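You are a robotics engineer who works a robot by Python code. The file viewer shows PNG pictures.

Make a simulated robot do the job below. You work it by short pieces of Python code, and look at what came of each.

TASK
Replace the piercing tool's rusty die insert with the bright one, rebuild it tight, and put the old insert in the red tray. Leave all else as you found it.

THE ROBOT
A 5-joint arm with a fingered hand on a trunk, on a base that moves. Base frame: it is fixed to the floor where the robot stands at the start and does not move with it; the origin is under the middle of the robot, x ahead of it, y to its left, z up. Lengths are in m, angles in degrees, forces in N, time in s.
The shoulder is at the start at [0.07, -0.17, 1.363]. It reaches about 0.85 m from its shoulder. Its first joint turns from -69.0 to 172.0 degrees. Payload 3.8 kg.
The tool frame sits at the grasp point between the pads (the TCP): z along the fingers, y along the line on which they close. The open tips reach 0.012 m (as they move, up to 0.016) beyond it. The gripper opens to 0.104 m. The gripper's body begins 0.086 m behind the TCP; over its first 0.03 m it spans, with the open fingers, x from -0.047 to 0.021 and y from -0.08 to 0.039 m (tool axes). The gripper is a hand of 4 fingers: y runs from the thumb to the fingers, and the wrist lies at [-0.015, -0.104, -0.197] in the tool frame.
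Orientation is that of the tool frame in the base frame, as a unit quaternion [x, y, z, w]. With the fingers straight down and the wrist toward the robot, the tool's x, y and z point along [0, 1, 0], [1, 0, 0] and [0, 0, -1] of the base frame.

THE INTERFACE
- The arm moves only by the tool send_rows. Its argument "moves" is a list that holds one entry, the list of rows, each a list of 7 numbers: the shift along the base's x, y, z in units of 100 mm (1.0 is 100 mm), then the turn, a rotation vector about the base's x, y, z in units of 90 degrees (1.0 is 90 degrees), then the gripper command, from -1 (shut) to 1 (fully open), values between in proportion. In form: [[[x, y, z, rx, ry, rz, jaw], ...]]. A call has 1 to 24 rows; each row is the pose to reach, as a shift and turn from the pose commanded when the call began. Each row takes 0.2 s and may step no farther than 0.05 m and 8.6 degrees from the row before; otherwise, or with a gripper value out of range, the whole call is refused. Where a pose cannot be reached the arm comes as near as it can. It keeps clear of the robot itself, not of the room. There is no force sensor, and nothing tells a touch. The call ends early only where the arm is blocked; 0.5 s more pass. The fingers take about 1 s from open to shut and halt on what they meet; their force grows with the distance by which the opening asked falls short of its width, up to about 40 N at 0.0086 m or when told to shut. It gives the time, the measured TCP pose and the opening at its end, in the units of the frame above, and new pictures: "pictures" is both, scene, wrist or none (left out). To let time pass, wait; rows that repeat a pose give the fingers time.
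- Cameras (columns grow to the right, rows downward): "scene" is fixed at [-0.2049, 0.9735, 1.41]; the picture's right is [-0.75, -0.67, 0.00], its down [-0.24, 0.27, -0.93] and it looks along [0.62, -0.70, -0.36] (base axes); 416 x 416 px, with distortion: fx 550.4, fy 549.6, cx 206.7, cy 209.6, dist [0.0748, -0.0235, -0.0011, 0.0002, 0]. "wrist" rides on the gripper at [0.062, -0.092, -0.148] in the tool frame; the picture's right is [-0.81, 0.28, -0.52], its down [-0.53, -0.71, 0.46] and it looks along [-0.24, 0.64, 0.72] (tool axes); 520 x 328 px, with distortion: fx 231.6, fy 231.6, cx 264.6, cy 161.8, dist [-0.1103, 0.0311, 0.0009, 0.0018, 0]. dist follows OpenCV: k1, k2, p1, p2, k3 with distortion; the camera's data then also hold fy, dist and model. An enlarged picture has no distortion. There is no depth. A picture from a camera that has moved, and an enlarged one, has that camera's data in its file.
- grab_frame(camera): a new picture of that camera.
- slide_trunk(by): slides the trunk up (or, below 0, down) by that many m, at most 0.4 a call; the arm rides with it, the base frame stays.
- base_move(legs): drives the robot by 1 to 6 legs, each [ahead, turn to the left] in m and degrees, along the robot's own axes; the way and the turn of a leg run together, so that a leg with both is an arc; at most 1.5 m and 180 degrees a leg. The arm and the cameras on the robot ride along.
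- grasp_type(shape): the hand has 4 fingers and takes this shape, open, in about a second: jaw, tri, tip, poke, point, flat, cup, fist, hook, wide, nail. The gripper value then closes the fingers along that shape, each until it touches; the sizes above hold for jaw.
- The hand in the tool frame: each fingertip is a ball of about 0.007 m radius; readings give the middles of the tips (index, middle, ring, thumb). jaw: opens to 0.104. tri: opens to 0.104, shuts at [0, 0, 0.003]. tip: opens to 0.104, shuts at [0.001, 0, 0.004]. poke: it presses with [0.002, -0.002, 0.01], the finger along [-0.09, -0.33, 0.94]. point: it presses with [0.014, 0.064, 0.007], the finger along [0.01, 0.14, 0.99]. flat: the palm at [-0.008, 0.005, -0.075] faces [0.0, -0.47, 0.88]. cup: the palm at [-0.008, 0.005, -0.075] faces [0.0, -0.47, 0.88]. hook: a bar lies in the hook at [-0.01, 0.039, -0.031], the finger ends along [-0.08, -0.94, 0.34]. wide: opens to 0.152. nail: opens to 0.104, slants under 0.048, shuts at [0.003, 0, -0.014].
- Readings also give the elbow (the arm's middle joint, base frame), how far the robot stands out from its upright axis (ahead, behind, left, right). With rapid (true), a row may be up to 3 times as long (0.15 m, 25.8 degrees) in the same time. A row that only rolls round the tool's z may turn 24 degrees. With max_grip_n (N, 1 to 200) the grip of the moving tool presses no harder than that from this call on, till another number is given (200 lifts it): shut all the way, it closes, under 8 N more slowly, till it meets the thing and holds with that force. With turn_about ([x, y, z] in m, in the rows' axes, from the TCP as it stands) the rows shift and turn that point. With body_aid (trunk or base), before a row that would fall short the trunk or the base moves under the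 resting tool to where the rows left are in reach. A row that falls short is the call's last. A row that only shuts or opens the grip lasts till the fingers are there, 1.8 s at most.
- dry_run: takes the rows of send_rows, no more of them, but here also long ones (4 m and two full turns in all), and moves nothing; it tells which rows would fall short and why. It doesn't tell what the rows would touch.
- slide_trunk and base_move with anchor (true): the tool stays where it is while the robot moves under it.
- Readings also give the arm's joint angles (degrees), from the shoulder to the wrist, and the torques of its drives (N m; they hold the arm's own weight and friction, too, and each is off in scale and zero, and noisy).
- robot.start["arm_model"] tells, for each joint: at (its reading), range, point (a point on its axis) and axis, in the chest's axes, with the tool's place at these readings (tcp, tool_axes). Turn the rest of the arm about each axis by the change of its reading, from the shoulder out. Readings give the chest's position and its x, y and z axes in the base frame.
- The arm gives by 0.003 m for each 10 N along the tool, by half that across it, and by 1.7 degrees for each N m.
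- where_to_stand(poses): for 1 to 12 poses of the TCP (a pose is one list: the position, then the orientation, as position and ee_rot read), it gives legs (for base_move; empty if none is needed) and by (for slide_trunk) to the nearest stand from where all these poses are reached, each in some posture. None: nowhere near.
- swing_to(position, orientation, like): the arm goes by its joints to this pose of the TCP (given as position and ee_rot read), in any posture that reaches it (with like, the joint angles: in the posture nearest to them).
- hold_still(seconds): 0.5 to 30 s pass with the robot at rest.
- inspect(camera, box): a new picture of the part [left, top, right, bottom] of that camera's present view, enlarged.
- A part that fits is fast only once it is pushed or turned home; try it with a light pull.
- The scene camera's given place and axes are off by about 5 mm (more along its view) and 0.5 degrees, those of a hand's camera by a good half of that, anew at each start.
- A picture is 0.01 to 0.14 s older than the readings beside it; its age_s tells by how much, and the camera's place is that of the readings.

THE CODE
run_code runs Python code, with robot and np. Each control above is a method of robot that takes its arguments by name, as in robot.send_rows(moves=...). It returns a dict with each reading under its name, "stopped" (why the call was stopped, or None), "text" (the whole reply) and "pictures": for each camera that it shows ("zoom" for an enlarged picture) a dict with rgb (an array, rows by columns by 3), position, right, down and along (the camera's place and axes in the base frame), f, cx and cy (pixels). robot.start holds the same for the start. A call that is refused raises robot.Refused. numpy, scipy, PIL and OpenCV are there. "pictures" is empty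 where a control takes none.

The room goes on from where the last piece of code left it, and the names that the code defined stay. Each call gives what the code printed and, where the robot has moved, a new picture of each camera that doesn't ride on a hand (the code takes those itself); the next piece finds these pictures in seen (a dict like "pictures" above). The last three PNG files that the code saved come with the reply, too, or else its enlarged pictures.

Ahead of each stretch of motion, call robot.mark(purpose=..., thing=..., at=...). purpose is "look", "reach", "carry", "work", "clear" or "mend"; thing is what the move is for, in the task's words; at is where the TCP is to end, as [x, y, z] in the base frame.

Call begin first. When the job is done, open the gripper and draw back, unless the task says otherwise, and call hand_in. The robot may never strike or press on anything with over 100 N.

Request:
begin()

```text
The code runs in /workdir/runs/start0.
time: 0.0
position: [0.4939, -0.342, 1.028]
ee_rot: [0.707, 0.707, 0.001, 0.0]
opening: 0.1037
shape: jaw
fingertips: [[0.0055, 0.0586, 0.0029], [-0.0106, 0.06, 0.0038], [-0.028, 0.0591, 0.0], [-0.0004, -0.0593, 0.0024]]
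joint angles: [-53.0, 132.5, 0.0, 113.4, 0.0, -23.4, 132.5]
joint torques: [15.97, 6.17, -0.33, -2.36, -0.03, -0.59, 0.14]
elbow: [0.2699, -0.4206, 1.4784]
trunk travel left (down, up): [-0.815, 0.125]
robot x, y, heading: [-0.0006, 0.0015, 0.1]
stands out: [0.569, 0.272, 0.309, 0.496]
chest position: [0.0008, -0.0005, 1.3628]
chest axes: [[1.0, 0.0, -0.0001], [0.0, 1.0, 0.0002], [0.0001, -0.0002, 1.0]]
at 0 s; pictures: scene
```

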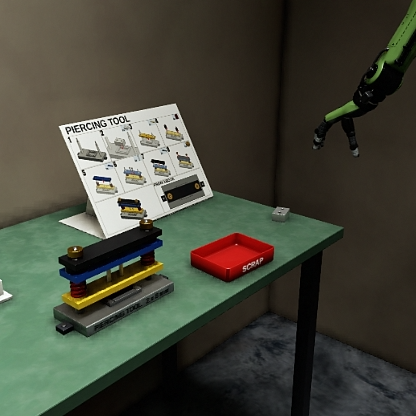

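```python
from PIL import Image
import cv2, json
print({k:(v if k not in('pictures',) else None) for k,v in robot.start.items()})
def save(p,name,scale=1):
    im=Image.fromarray(np.asarray(p['rgb']).astype(np.uint8))
    if scale!=1: im=im.resize((int(im.width*scale),int(im.height*scale)),Image.LANCZOS)
    im.save(name)
r=robot.inspect(camera='scene',box=[55,95,220,260]); save(r['pictures']['zoom'],'a.png'); print(r['text'])
r=robot.inspect(camera='scene',box=[40,205,190,355]); save(r['pictures']['zoom'],'b.png')
r=robot.grab_frame(camera='wrist'); save(r['pictures']['wrist'],'c.png',2)
print({k:v for k,v in r['pictures']['wrist'].items() if k!='rgb'})
```

```text
{'stopped': None, 'text': 'time: 0.0\nposition: [0.4939, -0.342, 1.028]\nee_rot: [0.707, 0.707, 0.001, 0.0]\nopening: 0.1037\nshape: jaw\nfingertips: [[0.0055, 0.0586, 0.0029], [-0.0106, 0.06, 0.0038], [-0.028, 0.0591, 0.0], [-0.0004, -0.0593, 0.0024]]\njoint angles: [-53.0, 132.5, 0.0, 113.4, 0.0, -23.4, 132.5]\njoint torques: [15.97, 6.17, -0.33, -2.36, -0.03, -0.59, 0.14]\nelbow: [0.2699, -0.4206, 1.4784]\ntrunk travel left (down, up): [-0.815, 0.125]\nrobot x, y, heading: [-0.0006, 0.0015, 0.1]\nstands out: [0.569, 0.272, 0.309, 0.496]\nchest position: [0.0008, -0.0005, 1.3628]\nchest axes: [[1.0, 0.0, -0.0001], [0.0, 1.0, 0.0002], [0.0001, -0.0002, 1.0]]', 'time': 0.0, 'position': [0.4939, -0.342, 1.028], 'ee_rot': [0.707, 0.707, 0.001, 0.0], 'opening': 0.1037, 'shape': 'jaw', 'fingertips': [[0.0055, 0.0586, 0.0029], [-0.0106, 0.06, 0.0038], [-0.028, 0.0591, 0.0], [-0.0004, -0.0593, 0.0024]], 'joint angles': [-53.0, 132.5, 0.0, 113.4, 0.0, -23.4, 132.5], 'joint torques': [15.97, 6.17, -0.33, -2.36, -0.03, -0.59, 0.14], 'elbow': [0.2699, -0.4206, 1.4784], 'trunk travel left (down, up)': [-0.815, 0.125],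 'robot x, y, heading': [-0.0006, 0.0015, 0.1], 'stands out': [0.569, 0.272, 0.309, 0.496], 'chest position': [0.0008, -0.0005, 1.3628], 'chest axes': [[1.0, 0.0, -0.0001], [0.0, 1.0, 0.0002], [0.0001, -0.0002, 1.0]], 'pictures': None, 'arm_model': {'at': [-53.0, 132.53, 0.0, 113.37, 0.0, -23.37, 132.53], 'range': [[-66.0, 170.0], [-23.0, 147.0], [0.0, 0.0], [2.0, 144.0], [0.0, 0.0], [-115.0, 115.0], [-172.0, 172.0]], 'point': [[0.0699, -0.1001, 0.0001], [0.0699, -0.1693, 0.0001], [0.1249, -0.2443, 0.0416], [0.271, -0.4194, 0.1146], [0.3235, -0.413, 0.0352], [0.3887, -0.3567, -0.1372], [0.4218, -0.3567, -0.1812]], 'axis': [[0.0, -1.0, 0.0002], [-0.6019, 0.0002, 0.7986], [0.0, 0.0, 0.0], [0.5885, 0.6761, 0.4434], [0.0, 0.0, 0.0], [0.5885, 0.6761, 0.4434], [0.6019, -0.0002, -0.7986]], 'slides': [False, False, False, False, False, False, False], 'tcp': [0.4932, -0.3417, -0.3345], 'tool_axes': [[0.0, 1.0, -0.0002], [1.0, 0.0, 0.0001], [0.0001, -0.0002, -1.0]]}}
2.52 times; it has an f, cx and cy of its own
{'position': array([ 0.4009, -0.2814,  1.1771]), 'right': array([ 0.2753, -0.8103,  0.5172]), 'down': array([-0.7129, -0.533 , -0.4557]), 'along': array([ 0.645 , -0.2433, -0.7244]), 'f': 231.6, 'cx': 264.6, 'cy': 161.8, 'fy': 231.6, 'dist': array([-0.1103,  0.0311,  0.0009,  0.0018,  0.    ]), 'model': 'radial', 'age_s': 0.041}
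at 0 s; pictures: a.png, b.png, c.png
```

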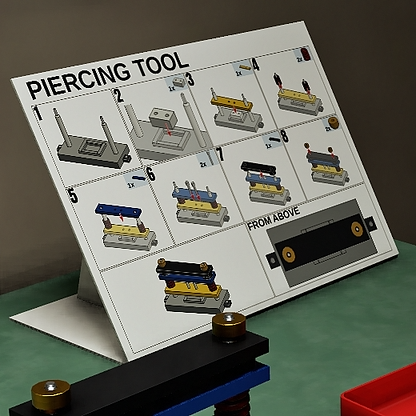

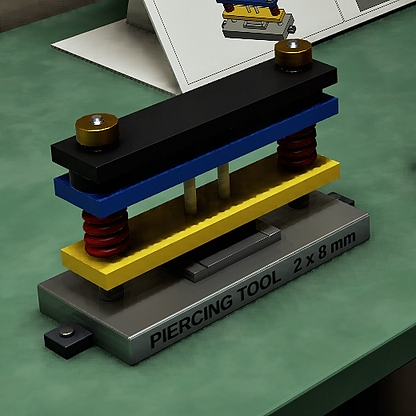

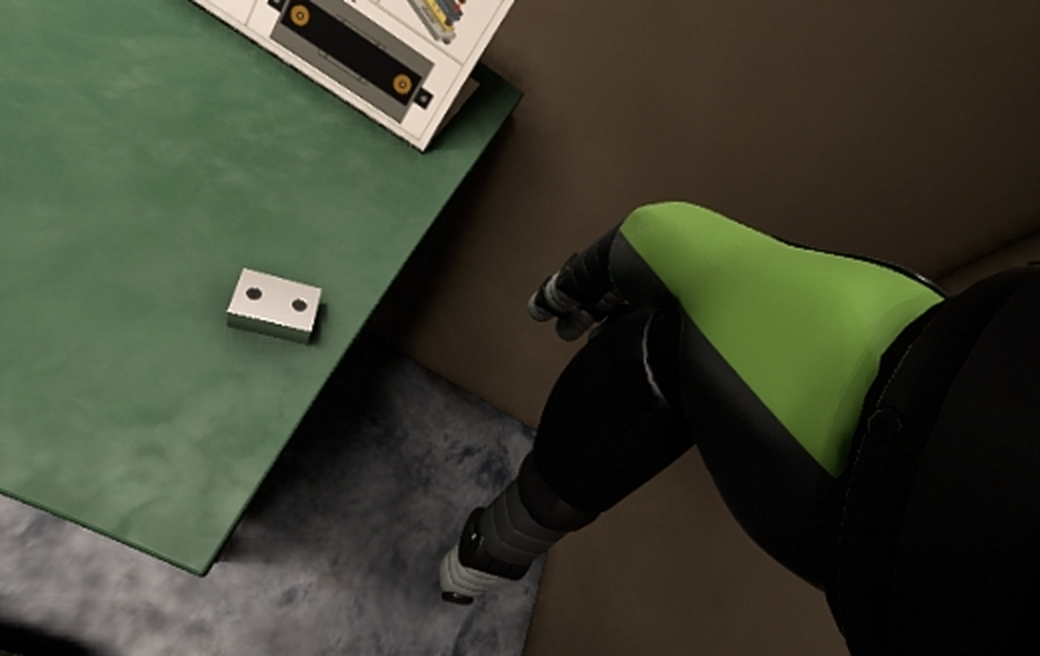

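```python
def zoom(cam,box):
    return robot.inspect(camera=cam,box=box)['pictures']['zoom']
def tile(ims,cols,name,scale=1):
    h=max(i.shape[0] for i in ims); w=max(i.shape[1] for i in ims)
    rows=(len(ims)+cols-1)//cols
    T=np.zeros((h*rows,w*cols,3),np.uint8)
    for k,i in enumerate(ims):
        T[(k//cols)*h:(k//cols)*h+i.shape[0],(k%cols)*w:(k%cols)*w+i.shape[1]]=i
    save({'rgb':T},name,scale)
tile([zoom('scene',b)['rgb'] for b in ([62,120,122,180],[100,115,160,175],[135,105,195,165])],3,'a.png',1.5)
tile([zoom('scene',b)['rgb'] for b in ([80,150,140,210],[115,145,175,205],[145,135,205,195])],3,'b.png',1.5)
tile([zoom('scene',b)['rgb'] for b in ([100,180,160,240],[150,165,215,230],[255,190,305,240])],3,'c.png',1.5)
```

```text
at 0 s; pictures: a.png, b.png, c.png
```

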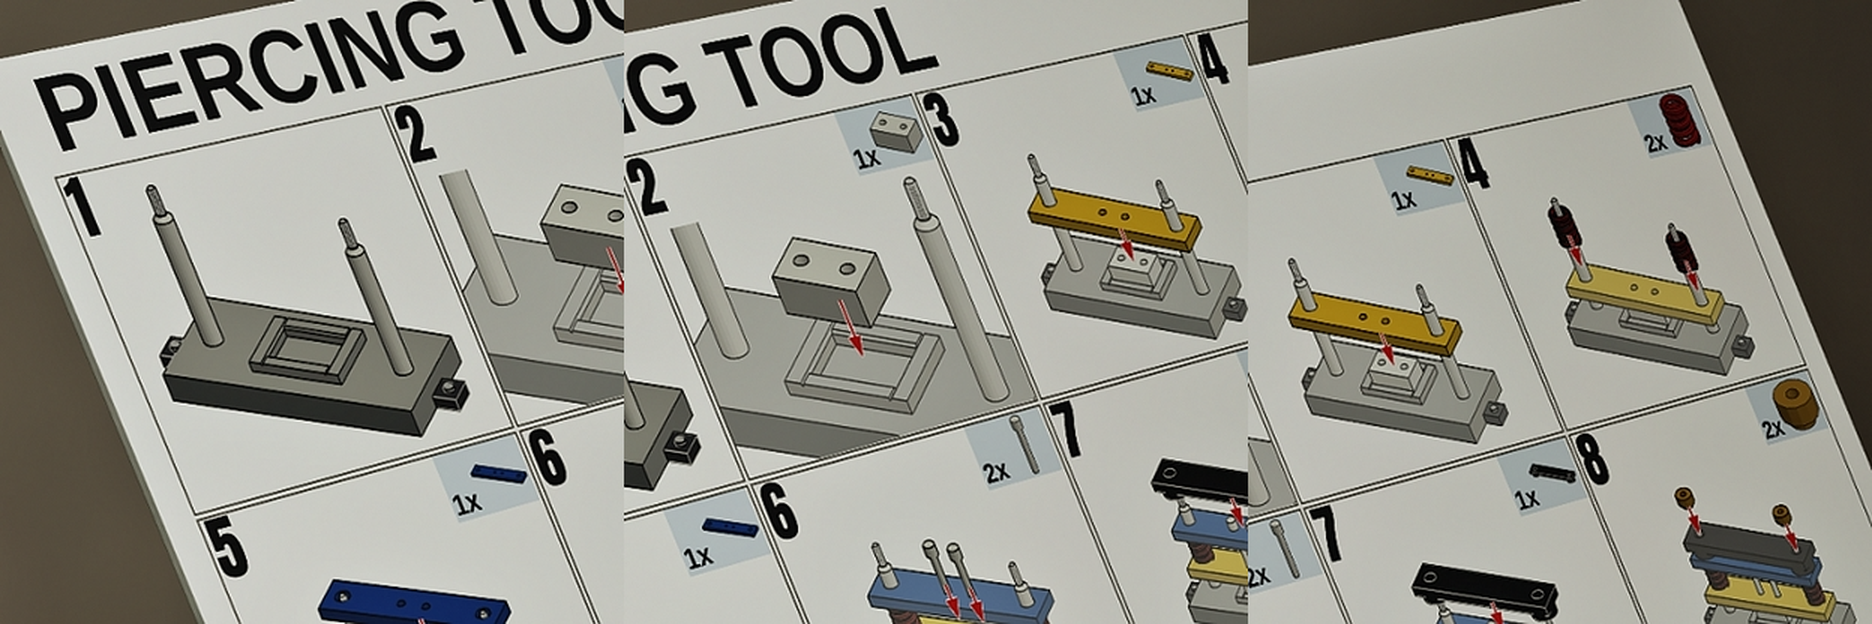

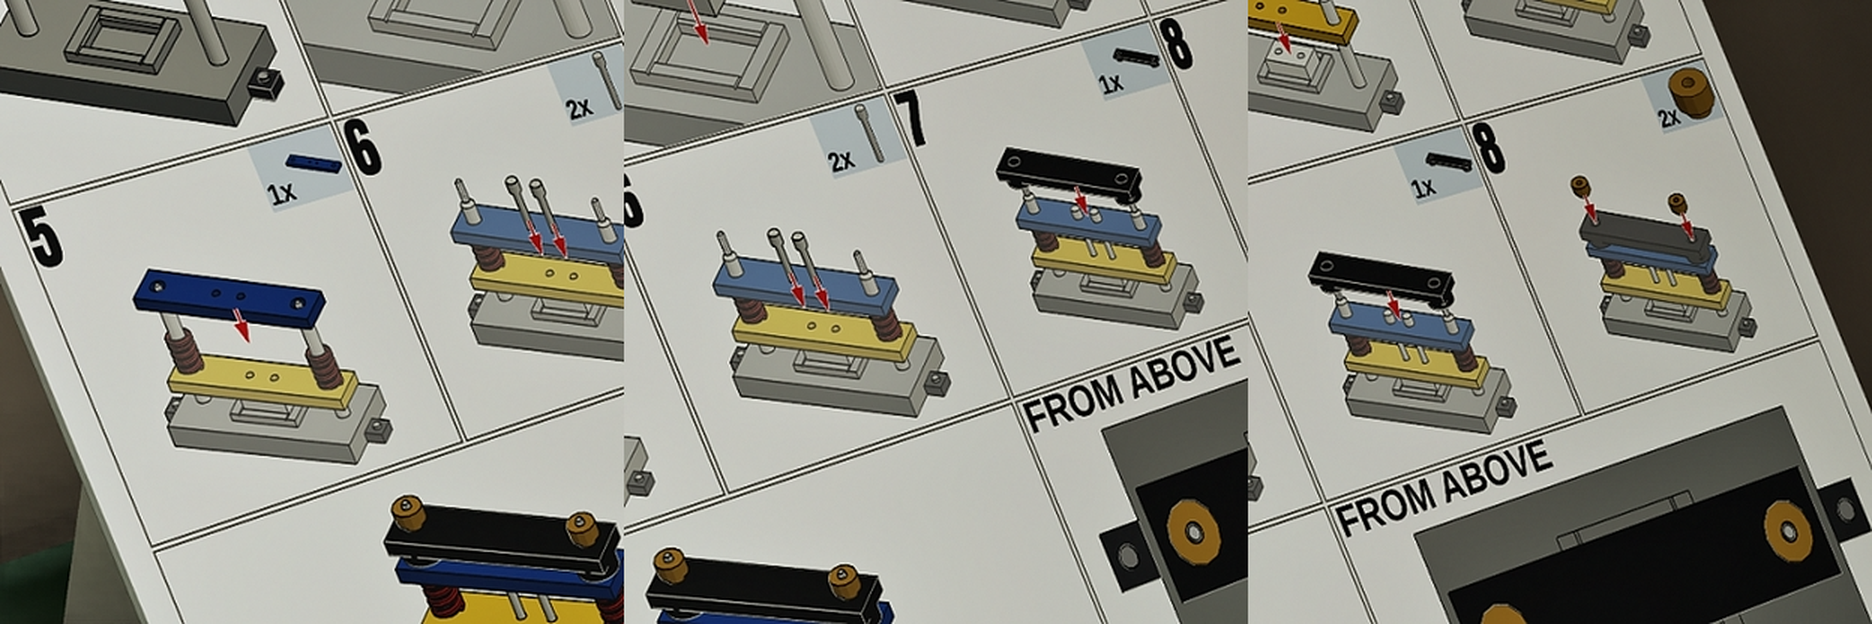

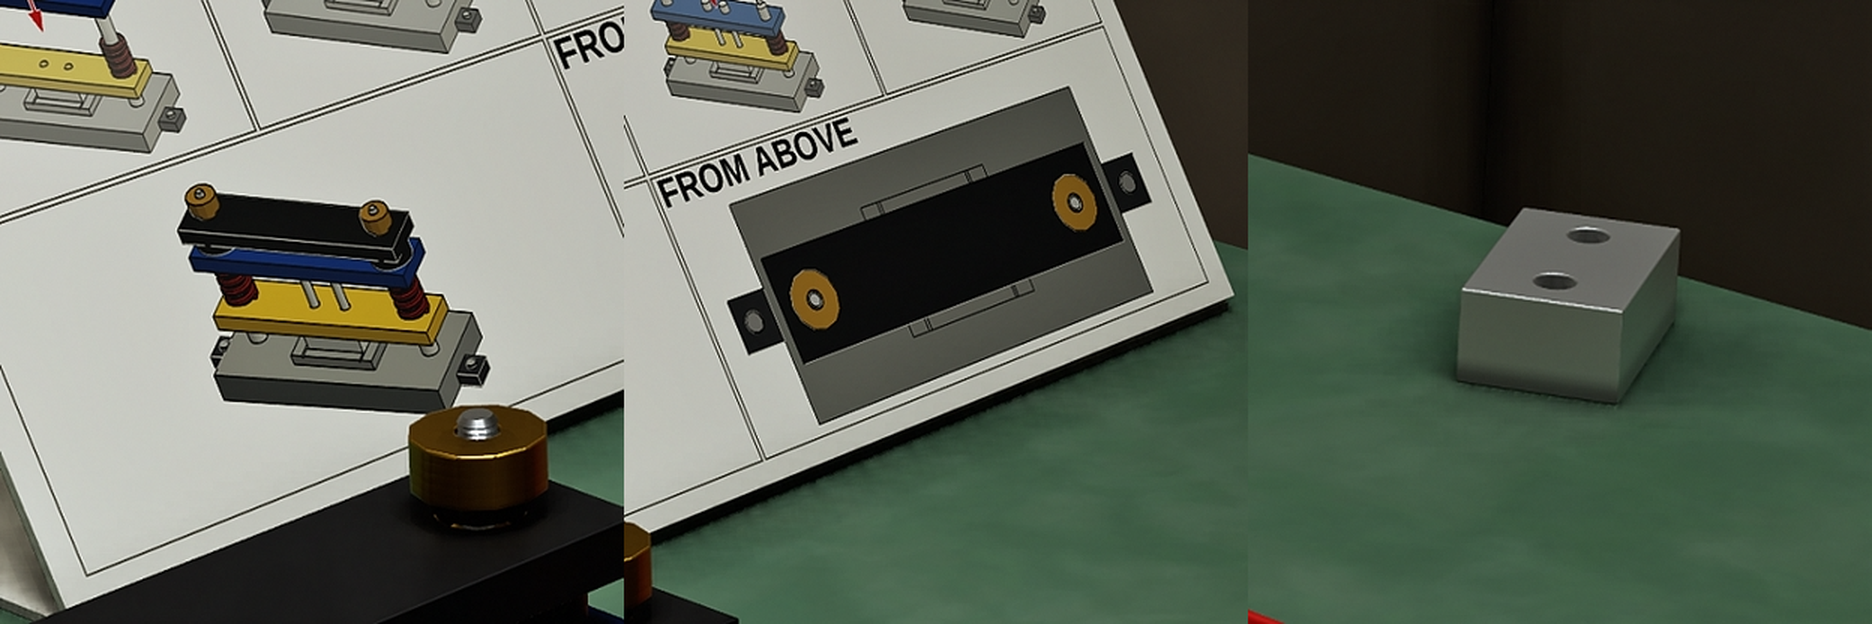

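```python
tile([zoom('scene',b)['rgb'] for b in ([45,235,115,305],[105,210,175,280],[45,275,115,345],[105,255,175,325])],2,'a.png',1.7)
tile([zoom('scene',b)['rgb'] for b in ([0,260,60,320],[180,210,280,310],[290,90,416,216],[0,0,416,416])],2,'b.png',1.5)
print({k:v for k,v in seen['scene'].items() if k!='rgb'} if 'seen' in globals() else None)
print({k:v for k,v in robot.start['pictures']['scene'].items() if k!='rgb'})
z=zoom('scene',[45,235,115,305]);print({k:v for k,v in z.items() if k!='rgb'}, z['rgb'].shape)
```

```text
{'position': array([-0.2049,  0.9735,  1.41  ]), 'right': array([-0.7459, -0.666 ,  0.    ]), 'down': array([-0.2396,  0.2684, -0.933 ]), 'along': array([ 0.6214, -0.696 , -0.3598]), 'f': 550.4, 'cx': 206.7, 'cy': 209.6, 'fy': 549.6, 'dist': array([ 0.0748, -0.0235, -0.0011,  0.0002,  0.    ]), 'model': 'radial', 'age_s': 0.082}
{'position': array([-0.2049,  0.9735,  1.41  ]), 'right': array([-0.7459, -0.666 ,  0.    ]), 'down': array([-0.2396,  0.2684, -0.933 ]), 'along': array([ 0.6214, -0.696 , -0.3598]), 'f': 550.4, 'cx': 206.7, 'cy': 209.6, 'fy': 549.6, 'dist': array([ 0.0748, -0.0235, -0.0011,  0.0002,  0.    ]), 'model': 'radial', 'age_s': 0.082}
{'position': array([-0.2049,  0.9735,  1.41  ]), 'right': array([-0.7459, -0.666 ,  0.    ]), 'down': array([-0.2396,  0.2684, -0.933 ]), 'along': array([ 0.6214, -0.696 , -0.3598]), 'f': 3276.8, 'cx': 958.3, 'cy': -150.8, 'age_s': 0.082} (416, 416, 3)
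at 0 s; pictures: a.png, b.png
```

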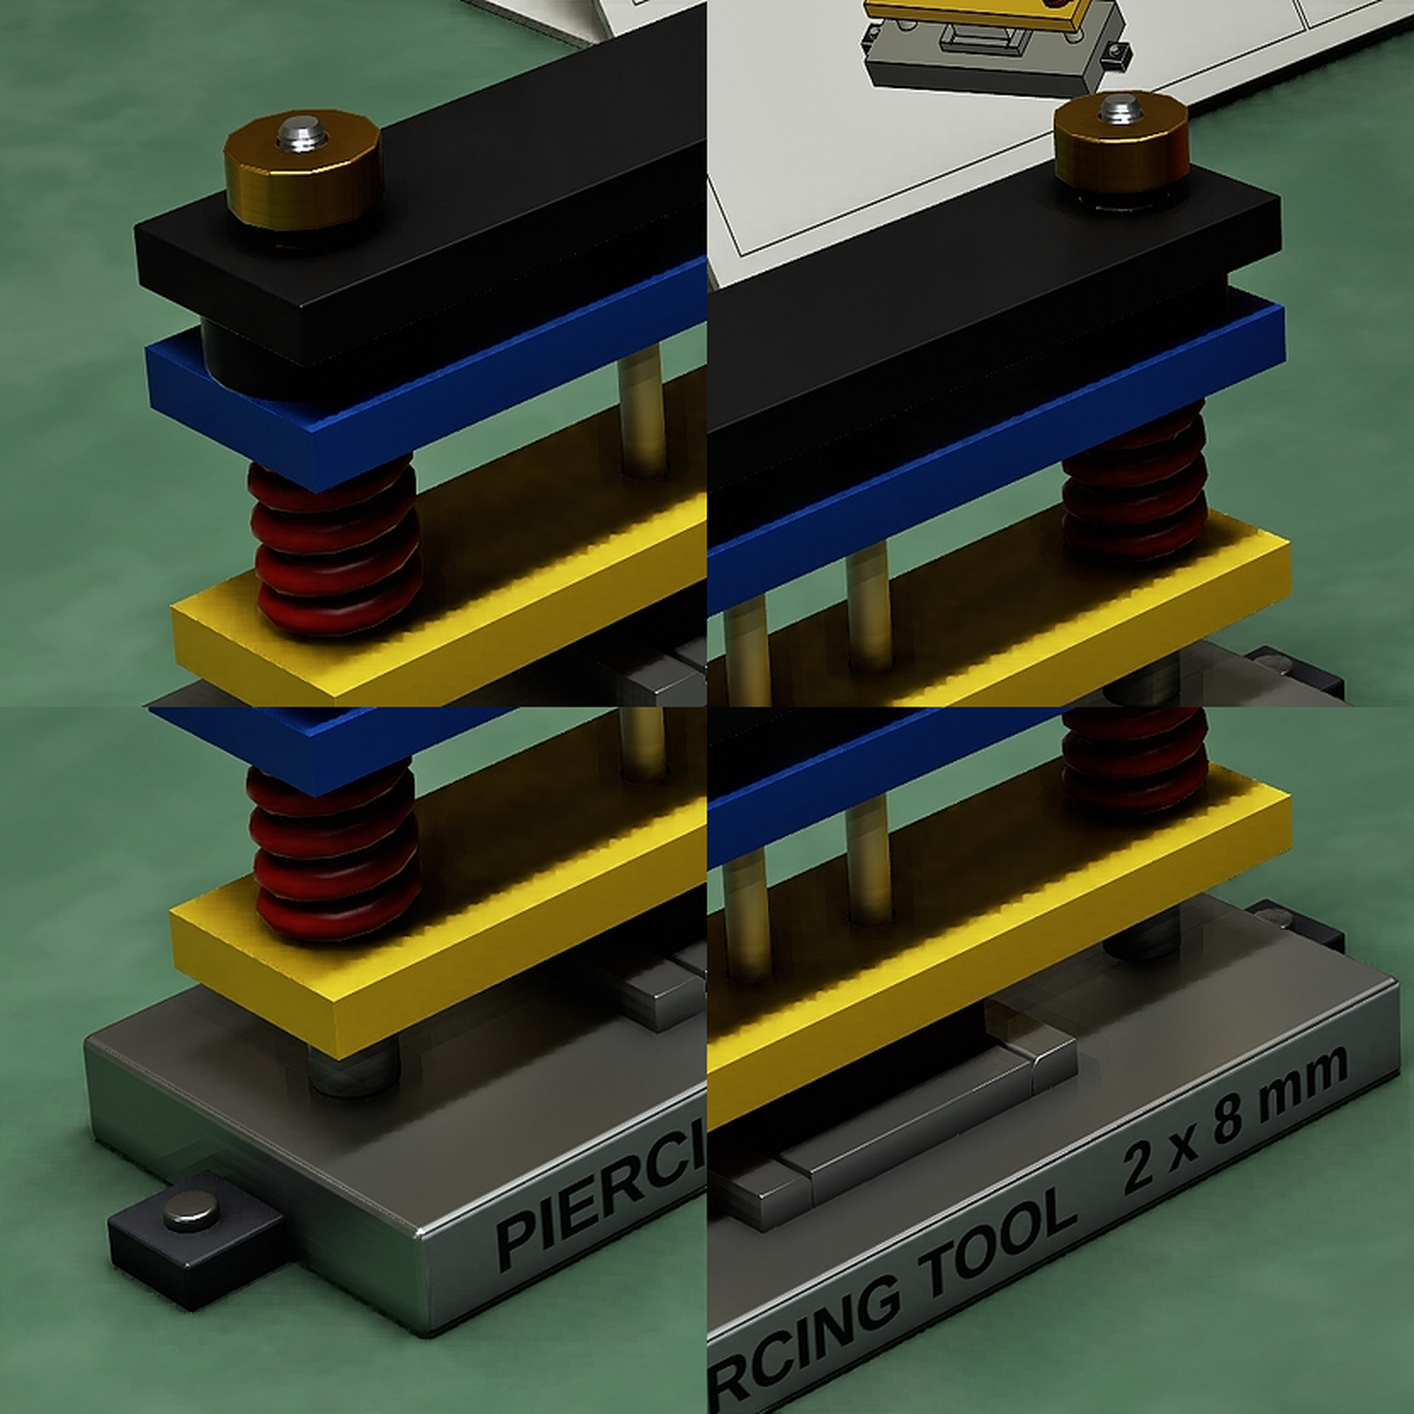

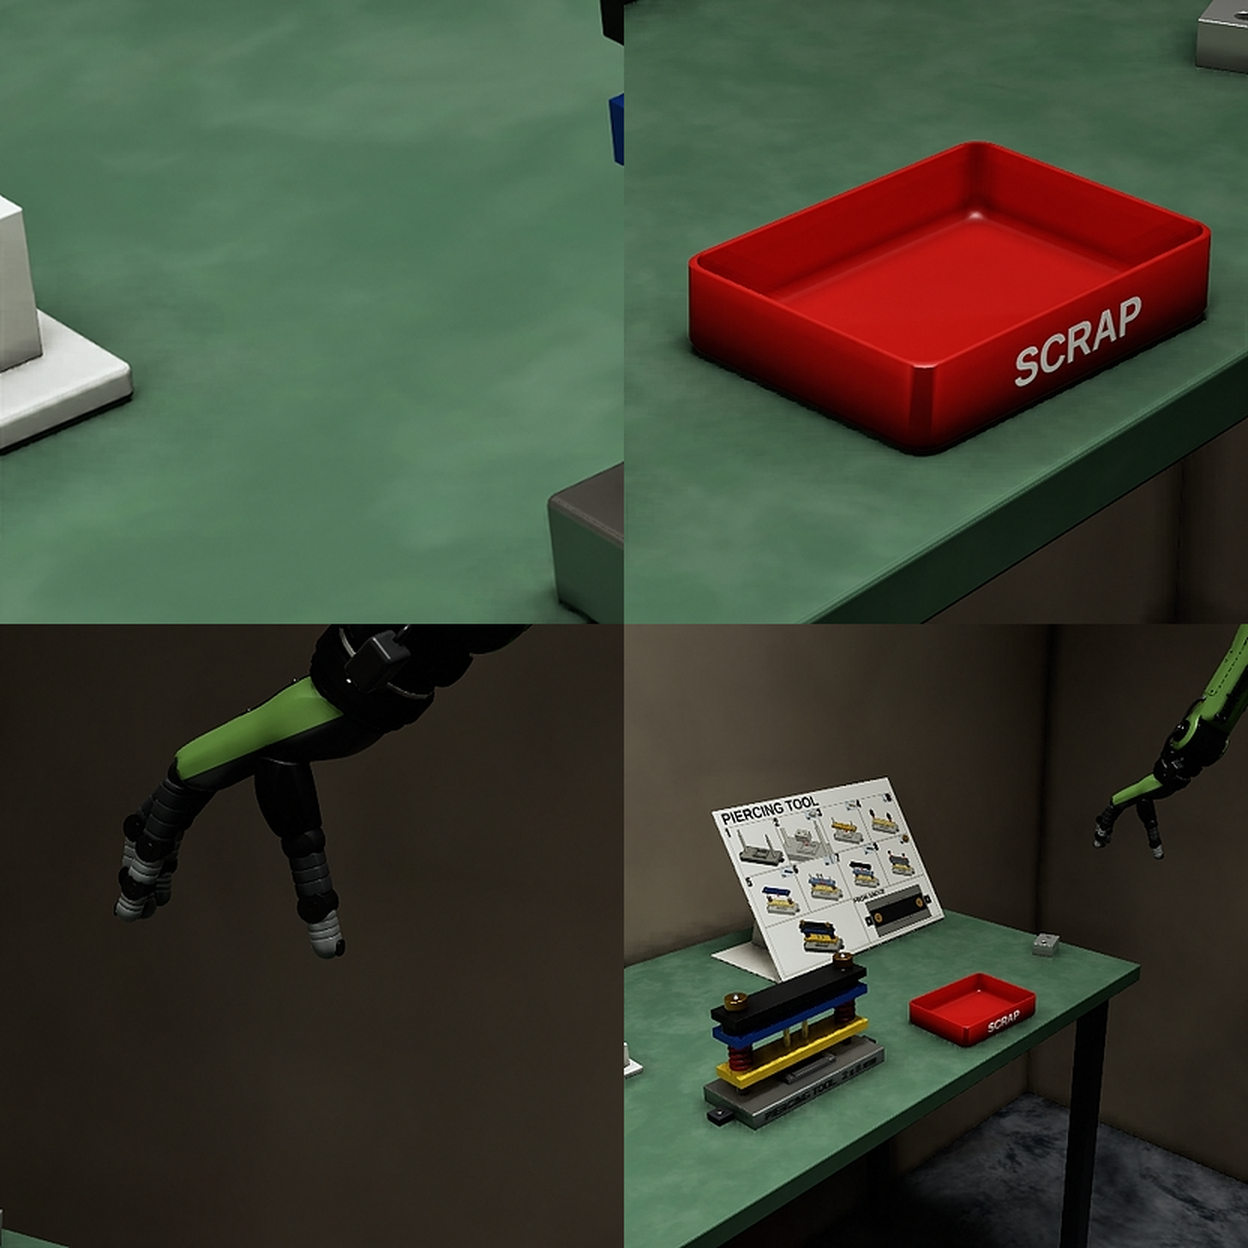

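```python
from scipy.spatial.transform import Rotation as Rot
from scipy.optimize import least_squares
def camR(p): 
    R=np.array([p['right'],p['down'],p['along']],float).T
    U,_,Vt=np.linalg.svd(R); return U@Vt
def Kd(p):
    K=np.array([[p['f'],0,p['cx']],[0,p.get('fy',p['f']),p['cy']],[0,0,1.]])
    d=np.array(p['dist'],float) if 'dist' in p and p['dist'] is not None else np.zeros(5)
    return K,d
def ray(p,uv):
    K,d=Kd(p)
    n=cv2.undistortPointsIter(np.array([[uv]],float),K,d,None,None,(3,100,1e-9))[0,0]
    v=camR(p)@np.array([n[0],n[1],1.]); return np.array(p['position'],float),v/np.linalg.norm(v)
def proj(p,X):
    K,d=Kd(p); X=np.atleast_2d(np.array(X,float))
    Xc=(X-np.array(p['position']))@camR(p)
    uv,_=cv2.projectPoints(Xc,np.zeros(3),np.zeros(3),K,d); return uv[:,0,:].squeeze()
def onz(p,uv,z):
    o,v=ray(p,uv); return o+v*(z-o[2])/v[2]
def tri(*obs):
    A=np.zeros((3,3));b=np.zeros(3);rs=[]
    for p,uv in obs:
        o,v=ray(p,uv);M=np.eye(3)-np.outer(v,v);A+=M;b+=M@o;rs.append((o,M))
    X=np.linalg.solve(A,b); return X,[float(np.linalg.norm(M@(X-o))) for o,M in rs]
np.set_printoptions(precision=4,suppress=True)
S0=robot.grab_frame(camera='scene')['pictures']['scene']
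W0=robot.grab_frame(camera='wrist')['pictures']['wrist']
zs=zoom('scene',[255,190,305,240]); zw=zoom('wrist',[100,120,180,185]); 
print(zs['rgb'].shape,zw['rgb'].shape)
save(zs,'a.png',2); save(zw,'b.png',2)
zt=zoom('scene',[300,205,360,265]); save(zt,'c.png',2)
```

```text
(416, 416, 3) (327, 520, 3)
at 0 s; pictures: a.png, b.png, c.png
```

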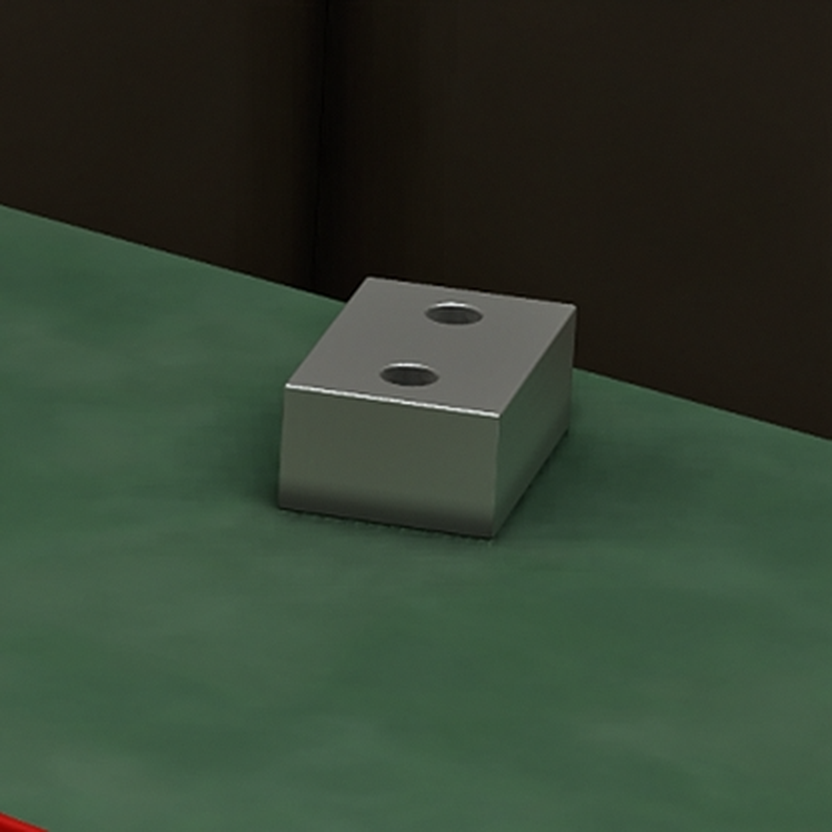

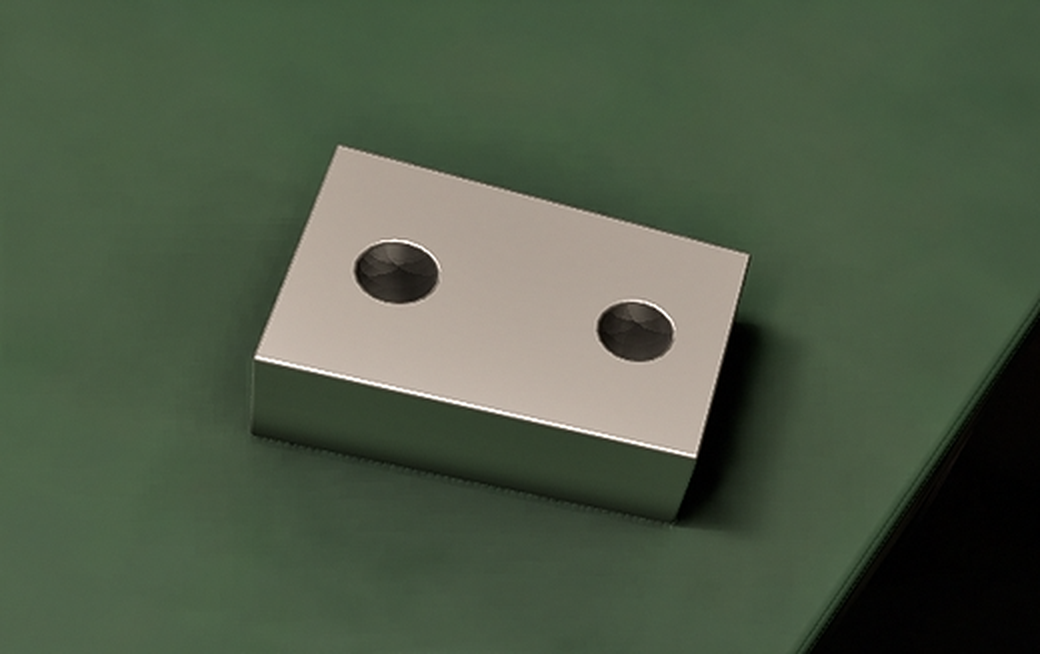

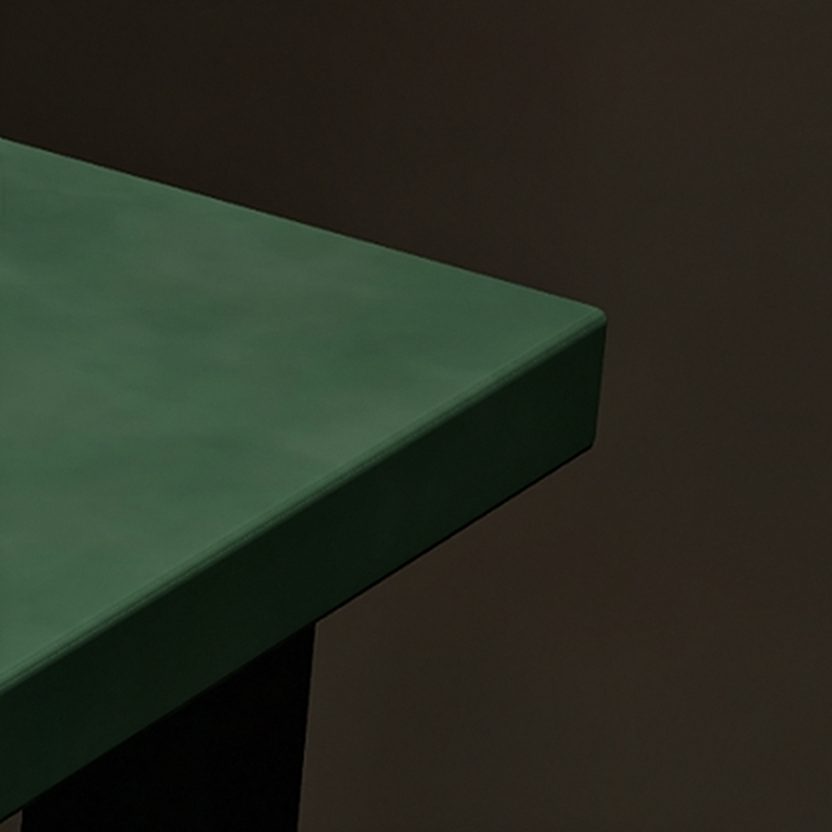

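```python
h=lambda u,v,s=2:((u+0.5)/s-0.5,(v+0.5)/s-0.5)
pairs=[((499,416),(256,358)),((287,384),(338,146)),((576,306),(696,456)),((368,278),(749,255)),((409,375),(397,271)),((454,313),(636,331)),((494,539),(252,434)),((568,430),(677,521))]
P=[]
for a,b in pairs:
    X,e=tri((zs,h(*a)),(zw,h(*b)));P.append(X);print(X,e)
P=np.array(P)
print(np.linalg.norm(P[0]-P[1]),np.linalg.norm(P[0]-P[2]),np.linalg.norm(P[4]-P[5]))
print(tri((zt,h(606,315)),(W0,h(205,573))))
```

```text
[ 0.5446 -0.1841  0.8666] [0.00425108137174998, 0.004251081371749978]
[ 0.5778 -0.1717  0.8669] [0.004046502713303373, 0.004046502713303262]
[ 0.5641 -0.2351  0.866 ] [0.004134381980442686, 0.004134381980442839]
[ 0.5976 -0.2227  0.8658] [0.003956901509936802, 0.003956901509936723]
[ 0.5657 -0.1889  0.8667] [0.0041124091565156035, 0.00411240915651562]
[ 0.5766 -0.2177  0.8664] [0.00418924660481359, 0.004189246604813783]
[ 0.5442 -0.1843  0.8453] [0.0043779610255117755, 0.004377961025511441]
[ 0.5646 -0.2357  0.8437] [0.004141447202189593, 0.0041414472021896855]
0.03538132687056832 0.054608174979556175 0.030848849046121146
(array([ 0.4111, -0.2636,  0.8441]), [0.005630487399261365, 0.005630487399261291])
at 0 s; pictures: none, as the robot has not moved
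```

```python
ZT=0.845
zA=zoom('scene',[45,235,115,305]);zB=zoom('scene',[105,210,175,280]);zC=zoom('scene',[45,275,115,345]);zD=zoom('scene',[105,255,175,325])
def t(u,v): 
    return h(u%707.2,v%707.2,1.7)
c1=onz(zC,t(430,1338),ZT);c2=onz(zC,t(95,1140),ZT);c3=onz(zD,t(1400,1075),ZT)
print('base corners',c1,c2,c3,np.linalg.norm(c1-c2),np.linalg.norm(c1-c3))
print('ang',np.degrees(np.arctan2(*(c3-c1)[[1,0]])),np.degrees(np.arctan2(*(c2-c1)[[1,0]])))
def onvert(p,uv,xy):
    o,v=ray(p,uv); s=np.dot(np.array(xy[:2])-o[:2],v[:2])/np.dot(v[:2],v[:2]); return o+s*v
print('base top',onvert(zC,t(422,1233),c1))
ctr=(c2+c3)/2; ax=(c1-c3)/np.linalg.norm(c1-c3); nrm=np.array([ax[1],-ax[0],0]);print(ctr,ax,nrm)
def onplane(p,uv,X0,n):
    o,v=ray(p,uv); return o+v*np.dot(X0-o,n)/np.dot(v,n)
for nm,p,uv in [('stud L',zA,(299,125)),('stud R',zB,(1120,101)),('nut top L',zA,(301,143)),('nut top R',zB,(1120,117)),('post L bottom',zC,(353,1078)),('post R bottom',zD,(1143,943))]:
    X=onplane(p,t(*uv),ctr,nrm);print(nm,X,np.dot(X-ctr,ax))
for nm,uv in [('tray',(226,281)),('tray',(191,265)),('tray',(273,260)),('white',(12,298)),('white',(0,303)),('tab edge',(10,416)),('tab edge',(344,228)),('tab back',(0,229)),('tab back',(212,190)),('card',(107,238)),('card',(213,196)),('card',(59,221))]:
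    print(nm,onz(S0,uv,ZT))
```

```text
base corners [0.5082 0.4919 0.845 ] [0.6071 0.4942 0.845 ] [0.5102 0.2748 0.845 ] 0.0989804566109072 0.21713235804615197
ang -89.45829433503873 1.3499783378167656
base top [0.508  0.4917 0.8665]
[0.5587 0.3845 0.845 ] [-0.0095  1.      0.    ] [1.     0.0095 0.    ]
stud L [0.5579 0.4684 0.9974] 0.08392608471101662
stud R [0.5595 0.2984 0.9974] -0.08610010096166323
nut top L [0.5579 0.4684 0.9939] 0.08386538097761924
nut top R [0.5595 0.2986 0.994 ] -0.08591971547351619
post L bottom [0.5579 0.4697 0.8673] 0.08522797051209499
post R bottom [0.5595 0.2991 0.8674] -0.0854479005851857
tray [0.4579 0.1693 0.845 ]
tray [0.5652 0.1643 0.845 ]
tray [0.4419 0.0199 0.845 ]
white [0.7334 0.5069 0.845 ]
white [0.7333 0.5324 0.845 ]
tab edge [0.4326 0.6827 0.845 ]
tab edge [ 0.4139 -0.2583  0.845 ]
tab back [1.0767 0.3419 0.845 ]
tab back [ 0.8727 -0.2584  0.845 ]
card [0.8254 0.1954 0.845 ]
card [ 0.8334 -0.2183  0.845 ]
card [1.0106 0.2096 0.845 ]
at 0 s; pictures: 029_zoom.png, 030_zoom.png, 031_zoom.png
```

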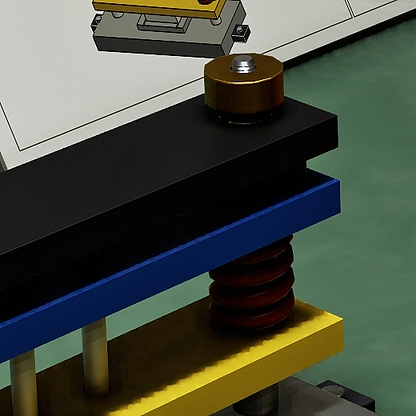

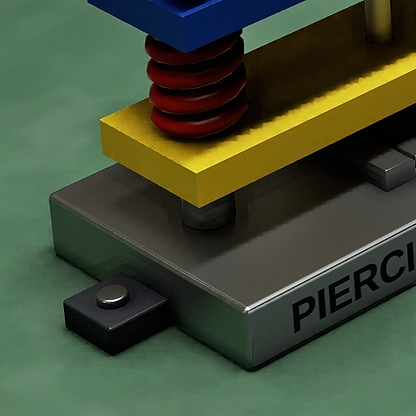

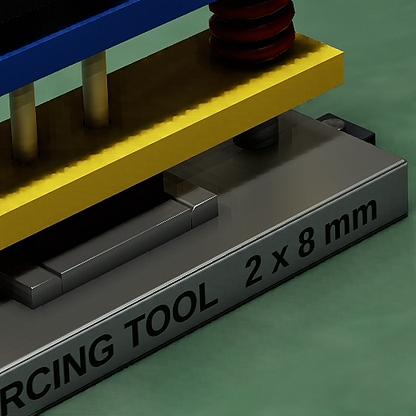

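```python
AM=robot.start['arm_model']
JI=[0,1,3,5,6]
q0=np.array(AM['at'])[JI]; JP=np.array(AM['point'])[JI]; JA=np.array(AM['axis'])[JI]; JA/=np.linalg.norm(JA,axis=1)[:,None]
RNG=np.array(AM['range'])[JI]
T0p=np.array(AM['tcp']);T0R=np.array(AM['tool_axes']).T
def rod(a,th):
    K=np.array([[0,-a[2],a[1]],[a[2],0,-a[0]],[-a[1],a[0],0]]);return np.eye(3)+np.sin(th)*K+(1-np.cos(th))*K@K
def fk(q,pts=False):
    R=np.eye(3);p=np.zeros(3);out=[]
    for i in range(5):
        out.append(R@JP[i]+p)
        Ri=rod(JA[i],np.radians(q[i]-q0[i])); p=p+R@(JP[i]-Ri@JP[i]); R=R@Ri
    if pts: return R@T0p+p,R@T0R,out
    return R@T0p+p,R@T0R
def Rz(d): return Rot.from_euler('z',d,degrees=True).as_matrix()
RD=np.array([[0,1,0],[1,0,0],[0,0,-1.]]).T
def ik(pos,R,base,x0):
    Rb=Rz(base[2]); pl=Rb.T@(np.array(pos)-[base[0],base[1],0]); Rl=Rb.T@R
    def f(x):
        p,Rr=fk(x[:5]); return np.r_[(p+[0,0,x[5]/100]-pl)*100,Rot.from_matrix(Rr@Rl.T).as_rotvec()*20]
    lo=np.r_[RNG[:,0],54.8];hi=np.r_[RNG[:,1],148.8]
    s=least_squares(f,np.clip(x0,lo+1e-3,hi-1e-3),bounds=(lo,hi),xtol=1e-7,ftol=1e-7,max_nfev=60)
    return s.x,np.linalg.norm(s.fun)
print(JP,JA)
print(np.linalg.norm(JP[2]-JP[1]),np.linalg.norm(JP[3]-JP[2]))
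x0=np.r_[q0,136.28]
print(ik([0.4939,-0.342,1.028],RD,[0,0,0],x0))
for rows in ([[0.5,0,0,0,0,0,1]],[[0,1,0,0,0,0,1]],[[0,0,0,0,0,0.5,1]],[[0,0,0,0,0,-0.5,1]],[[0.8,1.4,-1.5,0,0,0.2,1]]):
    r=robot.dry_run(moves=[rows]);print(rows,r['text'])
    d=rows[0]; print(ik(np.array([0.4939,-0.342,1.028])+np.array(d[:3])/10,Rz(d[5]*90)@RD,[0,0,0],x0))
print(robot.where_to_stand(poses=[[0.558,0.47,0.99,0.707,0.707,0,0],[0.558,0.3,0.99,0.707,0.707,0,0]])['text'])
```

```text
[[ 0.0699 -0.1001  0.0001]
 [ 0.0699 -0.1693  0.0001]
 [ 0.271  -0.4194  0.1146]
 [ 0.3887 -0.3567 -0.1372]
 [ 0.4218 -0.3567 -0.1812]] [[ 0.     -1.      0.0002]
 [-0.6019  0.0002  0.7986]
 [ 0.5885  0.6761  0.4434]
 [ 0.5885  0.6761  0.4434]
 [ 0.6019 -0.0002 -0.7986]]
0.3407366578459089 0.2849347644637277
(array([-52.9973, 132.5977, 113.2147, -23.2023, 132.6046, 136.2242]), np.float64(2.5448636874158886e-14))
[[0.5, 0, 0, 0, 0, 0, 1]] would fall short: row 1 (row 1: the arm can't take that pose from this posture; short by 0.039 m and 0.0 degrees; no clear posture reaches the last pose from here; with body_aid the robot looks for a place from which the rows are in reach)
fingertips at the last pose, as now bent (base frame): [[0.601, -0.336, 1.025], [0.602, -0.353, 1.024], [0.602, -0.37, 1.028], [0.484, -0.342, 1.026]]
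(array([-52.9946, 140.5514, 104.86  , -14.8456, 140.5583, 133.6284]), np.float64(2.0662565761723768e-14))
[[0, 1, 0, 0, 0, 0, 1]] would fall short: row 1 (row 1: the arm can't take that pose from this posture; short by 0.076 m and 1.0 degrees; no clear posture reaches the last pose from here; with body_aid the robot looks for a place from which the rows are in reach)
fingertips at the last pose, as now bent (base frame): [[0.551, -0.236, 1.025], [0.552, -0.253, 1.024], [0.552, -0.27, 1.028], [0.434, -0.242, 1.026]]
(array([-46.5682, 147.    , 125.907 , -30.221 , 147.6252, 130.8155]), np.float64(1.5045095095482088))
[[0, 0, 0, 0, 0, 0.5, 1]] would fall short: row 1 (row 1: the arm can't take that pose from this posture; short by 0.001 m and 44.0 degrees; no clear posture reaches the last pose from here; with body_aid the robot looks for a place from which the rows are in reach)
fingertips at the last pose, as now bent (base frame): [[0.53, -0.297, 1.025], [0.543, -0.308, 1.024], [0.555, -0.32, 1.028], [0.452, -0.384, 1.026]]
(array([-41.6338, 126.4269,  99.9513,  21.9929,  92.4072, 129.1732]), np.float64(4.793018200640699e-13))
[[0, 0, 0, 0, 0, -0.5, 1]] would fall short: row 1 (row 1: the arm can't take that pose from this posture; short by 0.001 m and 44.0 degrees; another posture of the arm reaches the last pose; with body_aid the robot looks for a place from which the rows are in reach)
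fingertips at the last pose, as now bent (base frame): [[0.539, -0.379, 1.025], [0.527, -0.391, 1.024], [0.515, -0.403, 1.028], [0.452, -0.3, 1.026]]
(array([-66.    , 137.5774, 114.6116, -44.424 , 172.    , 141.3207]), np.float64(5.8620348625219965))
[[0.8, 1.4, -1.5, 0, 0, 0.2, 1]] would fall short: row 1 (row 1: the arm can't take that pose from this posture; short by 0.218 m and 17.0 degrees; no clear posture reaches the last pose from here; with body_aid the robot looks for a place from which the rows are in reach)
fingertips at the last pose, as now bent (base frame): [[0.627, -0.178, 0.875], [0.633, -0.194, 0.874], [0.638, -0.21, 0.878], [0.517, -0.22, 0.876]]
(array([-24.1322, 147.    , 114.4687,   3.6745, 139.0003,  99.2306]), np.float64(5.695031322154022))
legs: None
by: None
at 0 s; pictures: scene
```

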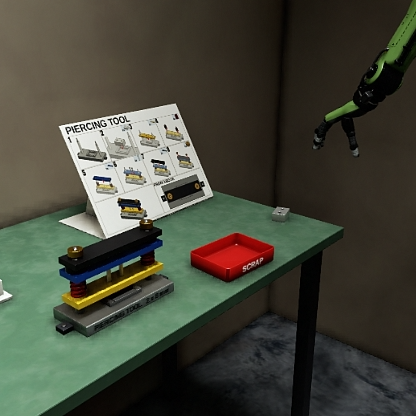

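```python
def dr(rows,**k):
    try:
        r=robot.dry_run(moves=[rows],**k);print(np.round(rows[-1],3),len(rows),'->',r['text'].split('\nfingertips')[0]);return r
    except Exception as e: print('ERR',e)
r=dr([[0,0,0.1,0,0,0,1]]);print(r.keys())
dr([[0,0,0.5,0,0,0,1]]);dr([[0,0,-0.5,0,0,0,1]]);dr([[0,0,-1.5,0,0,0,1]])
dr([[0,0,-0.1*i,0,0,0,1] for i in range(1,20)])
dr([[0.05*i,0,0,0,0,0,1] for i in range(1,20)])
dr([[0.05*i,0,-0.026*i,0,0,0,1] for i in range(1,11)])
dr([[0,0,0,0,0,0.03*i,1] for i in range(1,20)])
dr([[0,0,-0.71,0,0,0.5,1]])
dr([[0,0,-0.71,0,0,0.5,1]],body_aid='trunk')
import inspect as _i
print([m for m in dir(robot) if not m.startswith('_')])
try: print(robot.send_rows.__doc__)
except Exception as e: print(e)
```

```text
[0.  0.  0.1 0.  0.  0.  1. ] 1 -> would fall short: row 1 (row 1: the arm can't take that pose from this posture; short by 0.009 m and 0.0 degrees; no clear posture reaches the last pose from here; with body_aid the robot looks for a place from which the rows are in reach)
dict_keys(['stopped', 'text', 'would fall short', 'fingertips at the last pose, as now bent (base frame)', 'pictures'])
[0.  0.  0.5 0.  0.  0.  1. ] 1 -> would fall short: row 1 (row 1: the arm can't take that pose from this posture; short by 0.049 m and 0.0 degrees; the last pose is in reach with the trunk moved by 0.05 m; with body_aid the robot looks for a place from which the rows are in reach)
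[ 0.   0.  -0.5  0.   0.   0.   1. ] 1 -> would fall short: row 1 (row 1: the arm can't take that pose from this posture; short by 0.048 m and 0.0 degrees; the last pose is in reach with the trunk moved by -0.05 m; with body_aid the robot looks for a place from which the rows are in reach)
[ 0.   0.  -1.5  0.   0.   0.   1. ] 1 -> would fall short: row 1 (row 1: the arm can't take that pose from this posture; short by 0.148 m and 0.0 degrees; the last pose is in reach with the trunk moved by -0.15 m; with body_aid the robot looks for a place from which the rows are in reach)
[ 0.   0.  -1.9  0.   0.   0.   1. ] 19 -> would fall short: row 1, 2, 3, 4, 5, 6, 7, 8, 9, 10, 11, 12, 13, 14, 15, 16, 17, 18, 19 (row 1: the arm can't take that pose from this posture; short by 0.008 m and 0.0 degrees; no clear posture reaches the last pose from here; with body_aid the robot looks for a place from which the rows are in reach)
[0.95 0.   0.   0.   0.   0.   1.  ] 19 -> would fall short: row 3, 4, 5, 6, 7, 8, 9, 10, 11, 12, 13, 14, 15, 16, 17, 18, 19 (row 3: the arm can't take that pose from this posture; short by 0.006 m and 0.0 degrees; the last pose is in reach with the trunk moved by -0.05 m; with body_aid the robot looks for a place from which the rows are in reach)
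[ 0.5   0.   -0.26  0.    0.    0.    1.  ] 10 -> would fall short: row 2, 3, 4, 5, 6, 7, 8, 9, 10 (row 2: the arm can't take that pose from this posture; short by 0.007 m and 0.0 degrees; the last pose is in reach with the trunk moved by -0.05 m; with body_aid the robot looks for a place from which the rows are in reach)
[0.   0.   0.   0.   0.   0.57 1.  ] 19 -> would fall short: row 2, 3, 4, 5, 6, 7, 8, 9, 10, 11, 12, 13, 14, 15, 16, 17, 18, 19 (row 2: the arm can't take that pose from this posture; short by 0.002 m and 3.0 degrees; no clear posture reaches the last pose from here; with body_aid the robot looks for a place from which the rows are in reach)
[ 0.    0.   -0.71  0.    0.    0.5   1.  ] 1 -> would fall short: row 1 (row 1: the arm can't take that pose from this posture; short by 0.071 m and 45.0 degrees; no clear posture reaches the last pose from here; with body_aid the robot looks for a place from which the rows are in reach)
[ 0.    0.   -0.71  0.    0.    0.5   1.  ] 1 -> would fall short: row 1 (row 1: the arm can't take that pose from this posture; short by 0.071 m and 45.0 degrees; no clear posture reaches the last pose from here; with body_aid the robot looks for a place from which the rows are in reach)
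['Refused', 'start']
None
at 0 s; pictures: scene
```

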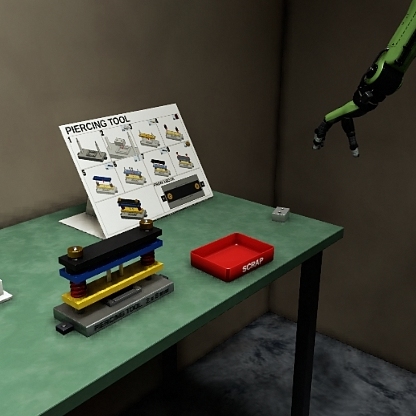

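```python
dr([[0,0,0.71,0,0,0.5,1]])
dr([[0.5,0,0.26,0,0,0,1]])
dr([[0.05*i,0,0.026*i,0,0,0,1] for i in range(1,11)])
dr([[0,0,0.071*i,0,0,0.05*i,1] for i in range(1,11)])
for dz in (0.01,0.02,0.03,0.05,0.07,0.2,0.3):
    dr([[0,0,dz,0,0,0,1]])
for p in ([0.558,0.47,0.99,0.707,0.707,0,0],[0.558,0.3,0.99,0.707,0.707,0,0],[0.57,-0.2,0.86,0.707,0.707,0,0],[0.4939,-0.342,1.1,0.707,0.707,0,0]):
    print(robot.where_to_stand(poses=[p])['text'])
```

```text
[0.   0.   0.71 0.   0.   0.5  1.  ] 1 -> every row is in reach
[0.5  0.   0.26 0.   0.   0.   1.  ] 1 -> every row is in reach
[0.5  0.   0.26 0.   0.   0.   1.  ] 10 -> every row is in reach
[0.   0.   0.71 0.   0.   0.5  1.  ] 10 -> every row is in reach
[0.   0.   0.01 0.   0.   0.   1.  ] 1 -> every row is in reach
[0.   0.   0.02 0.   0.   0.   1.  ] 1 -> every row is in reach
[0.   0.   0.03 0.   0.   0.   1.  ] 1 -> every row is in reach
[0.   0.   0.05 0.   0.   0.   1.  ] 1 -> every row is in reach
[0.   0.   0.07 0.   0.   0.   1.  ] 1 -> would fall short: row 1 (row 1: the arm can't take that pose from this posture; short by 0.006 m and 0.0 degrees; no clear posture reaches the last pose from here; with body_aid the robot looks for a place from which the rows are in reach)
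[0.  0.  0.2 0.  0.  0.  1. ] 1 -> would fall short: row 1 (row 1: the arm can't take that pose from this posture; short by 0.019 m and 0.0 degrees; no clear posture reaches the last pose from here; with body_aid the robot looks for a place from which the rows are in reach)
[0.  0.  0.3 0.  0.  0.  1. ] 1 -> would fall short: row 1 (row 1: the arm can't take that pose from this posture; short by 0.029 m and 0.0 degrees; no clear posture reaches the last pose from here; it does with the tool turned by [15.0, 0.0, 0.0] degrees about the base axes; with body_aid the robot looks for a place from which the rows are in reach)
legs: None
by: None
legs: [[0.0, -90.0], [-0.45, 0.0], [0.0, 90.0]]
by: 0.0
legs: [[0.0, 45.0], [0.1061, 0.0], [0.0, -15.0]]
by: 0.0
legs: [[0.0, 71.6], [0.2372, 0.0], [0.0, -86.6]]
by: 0.0
at 0 s; pictures: scene
```

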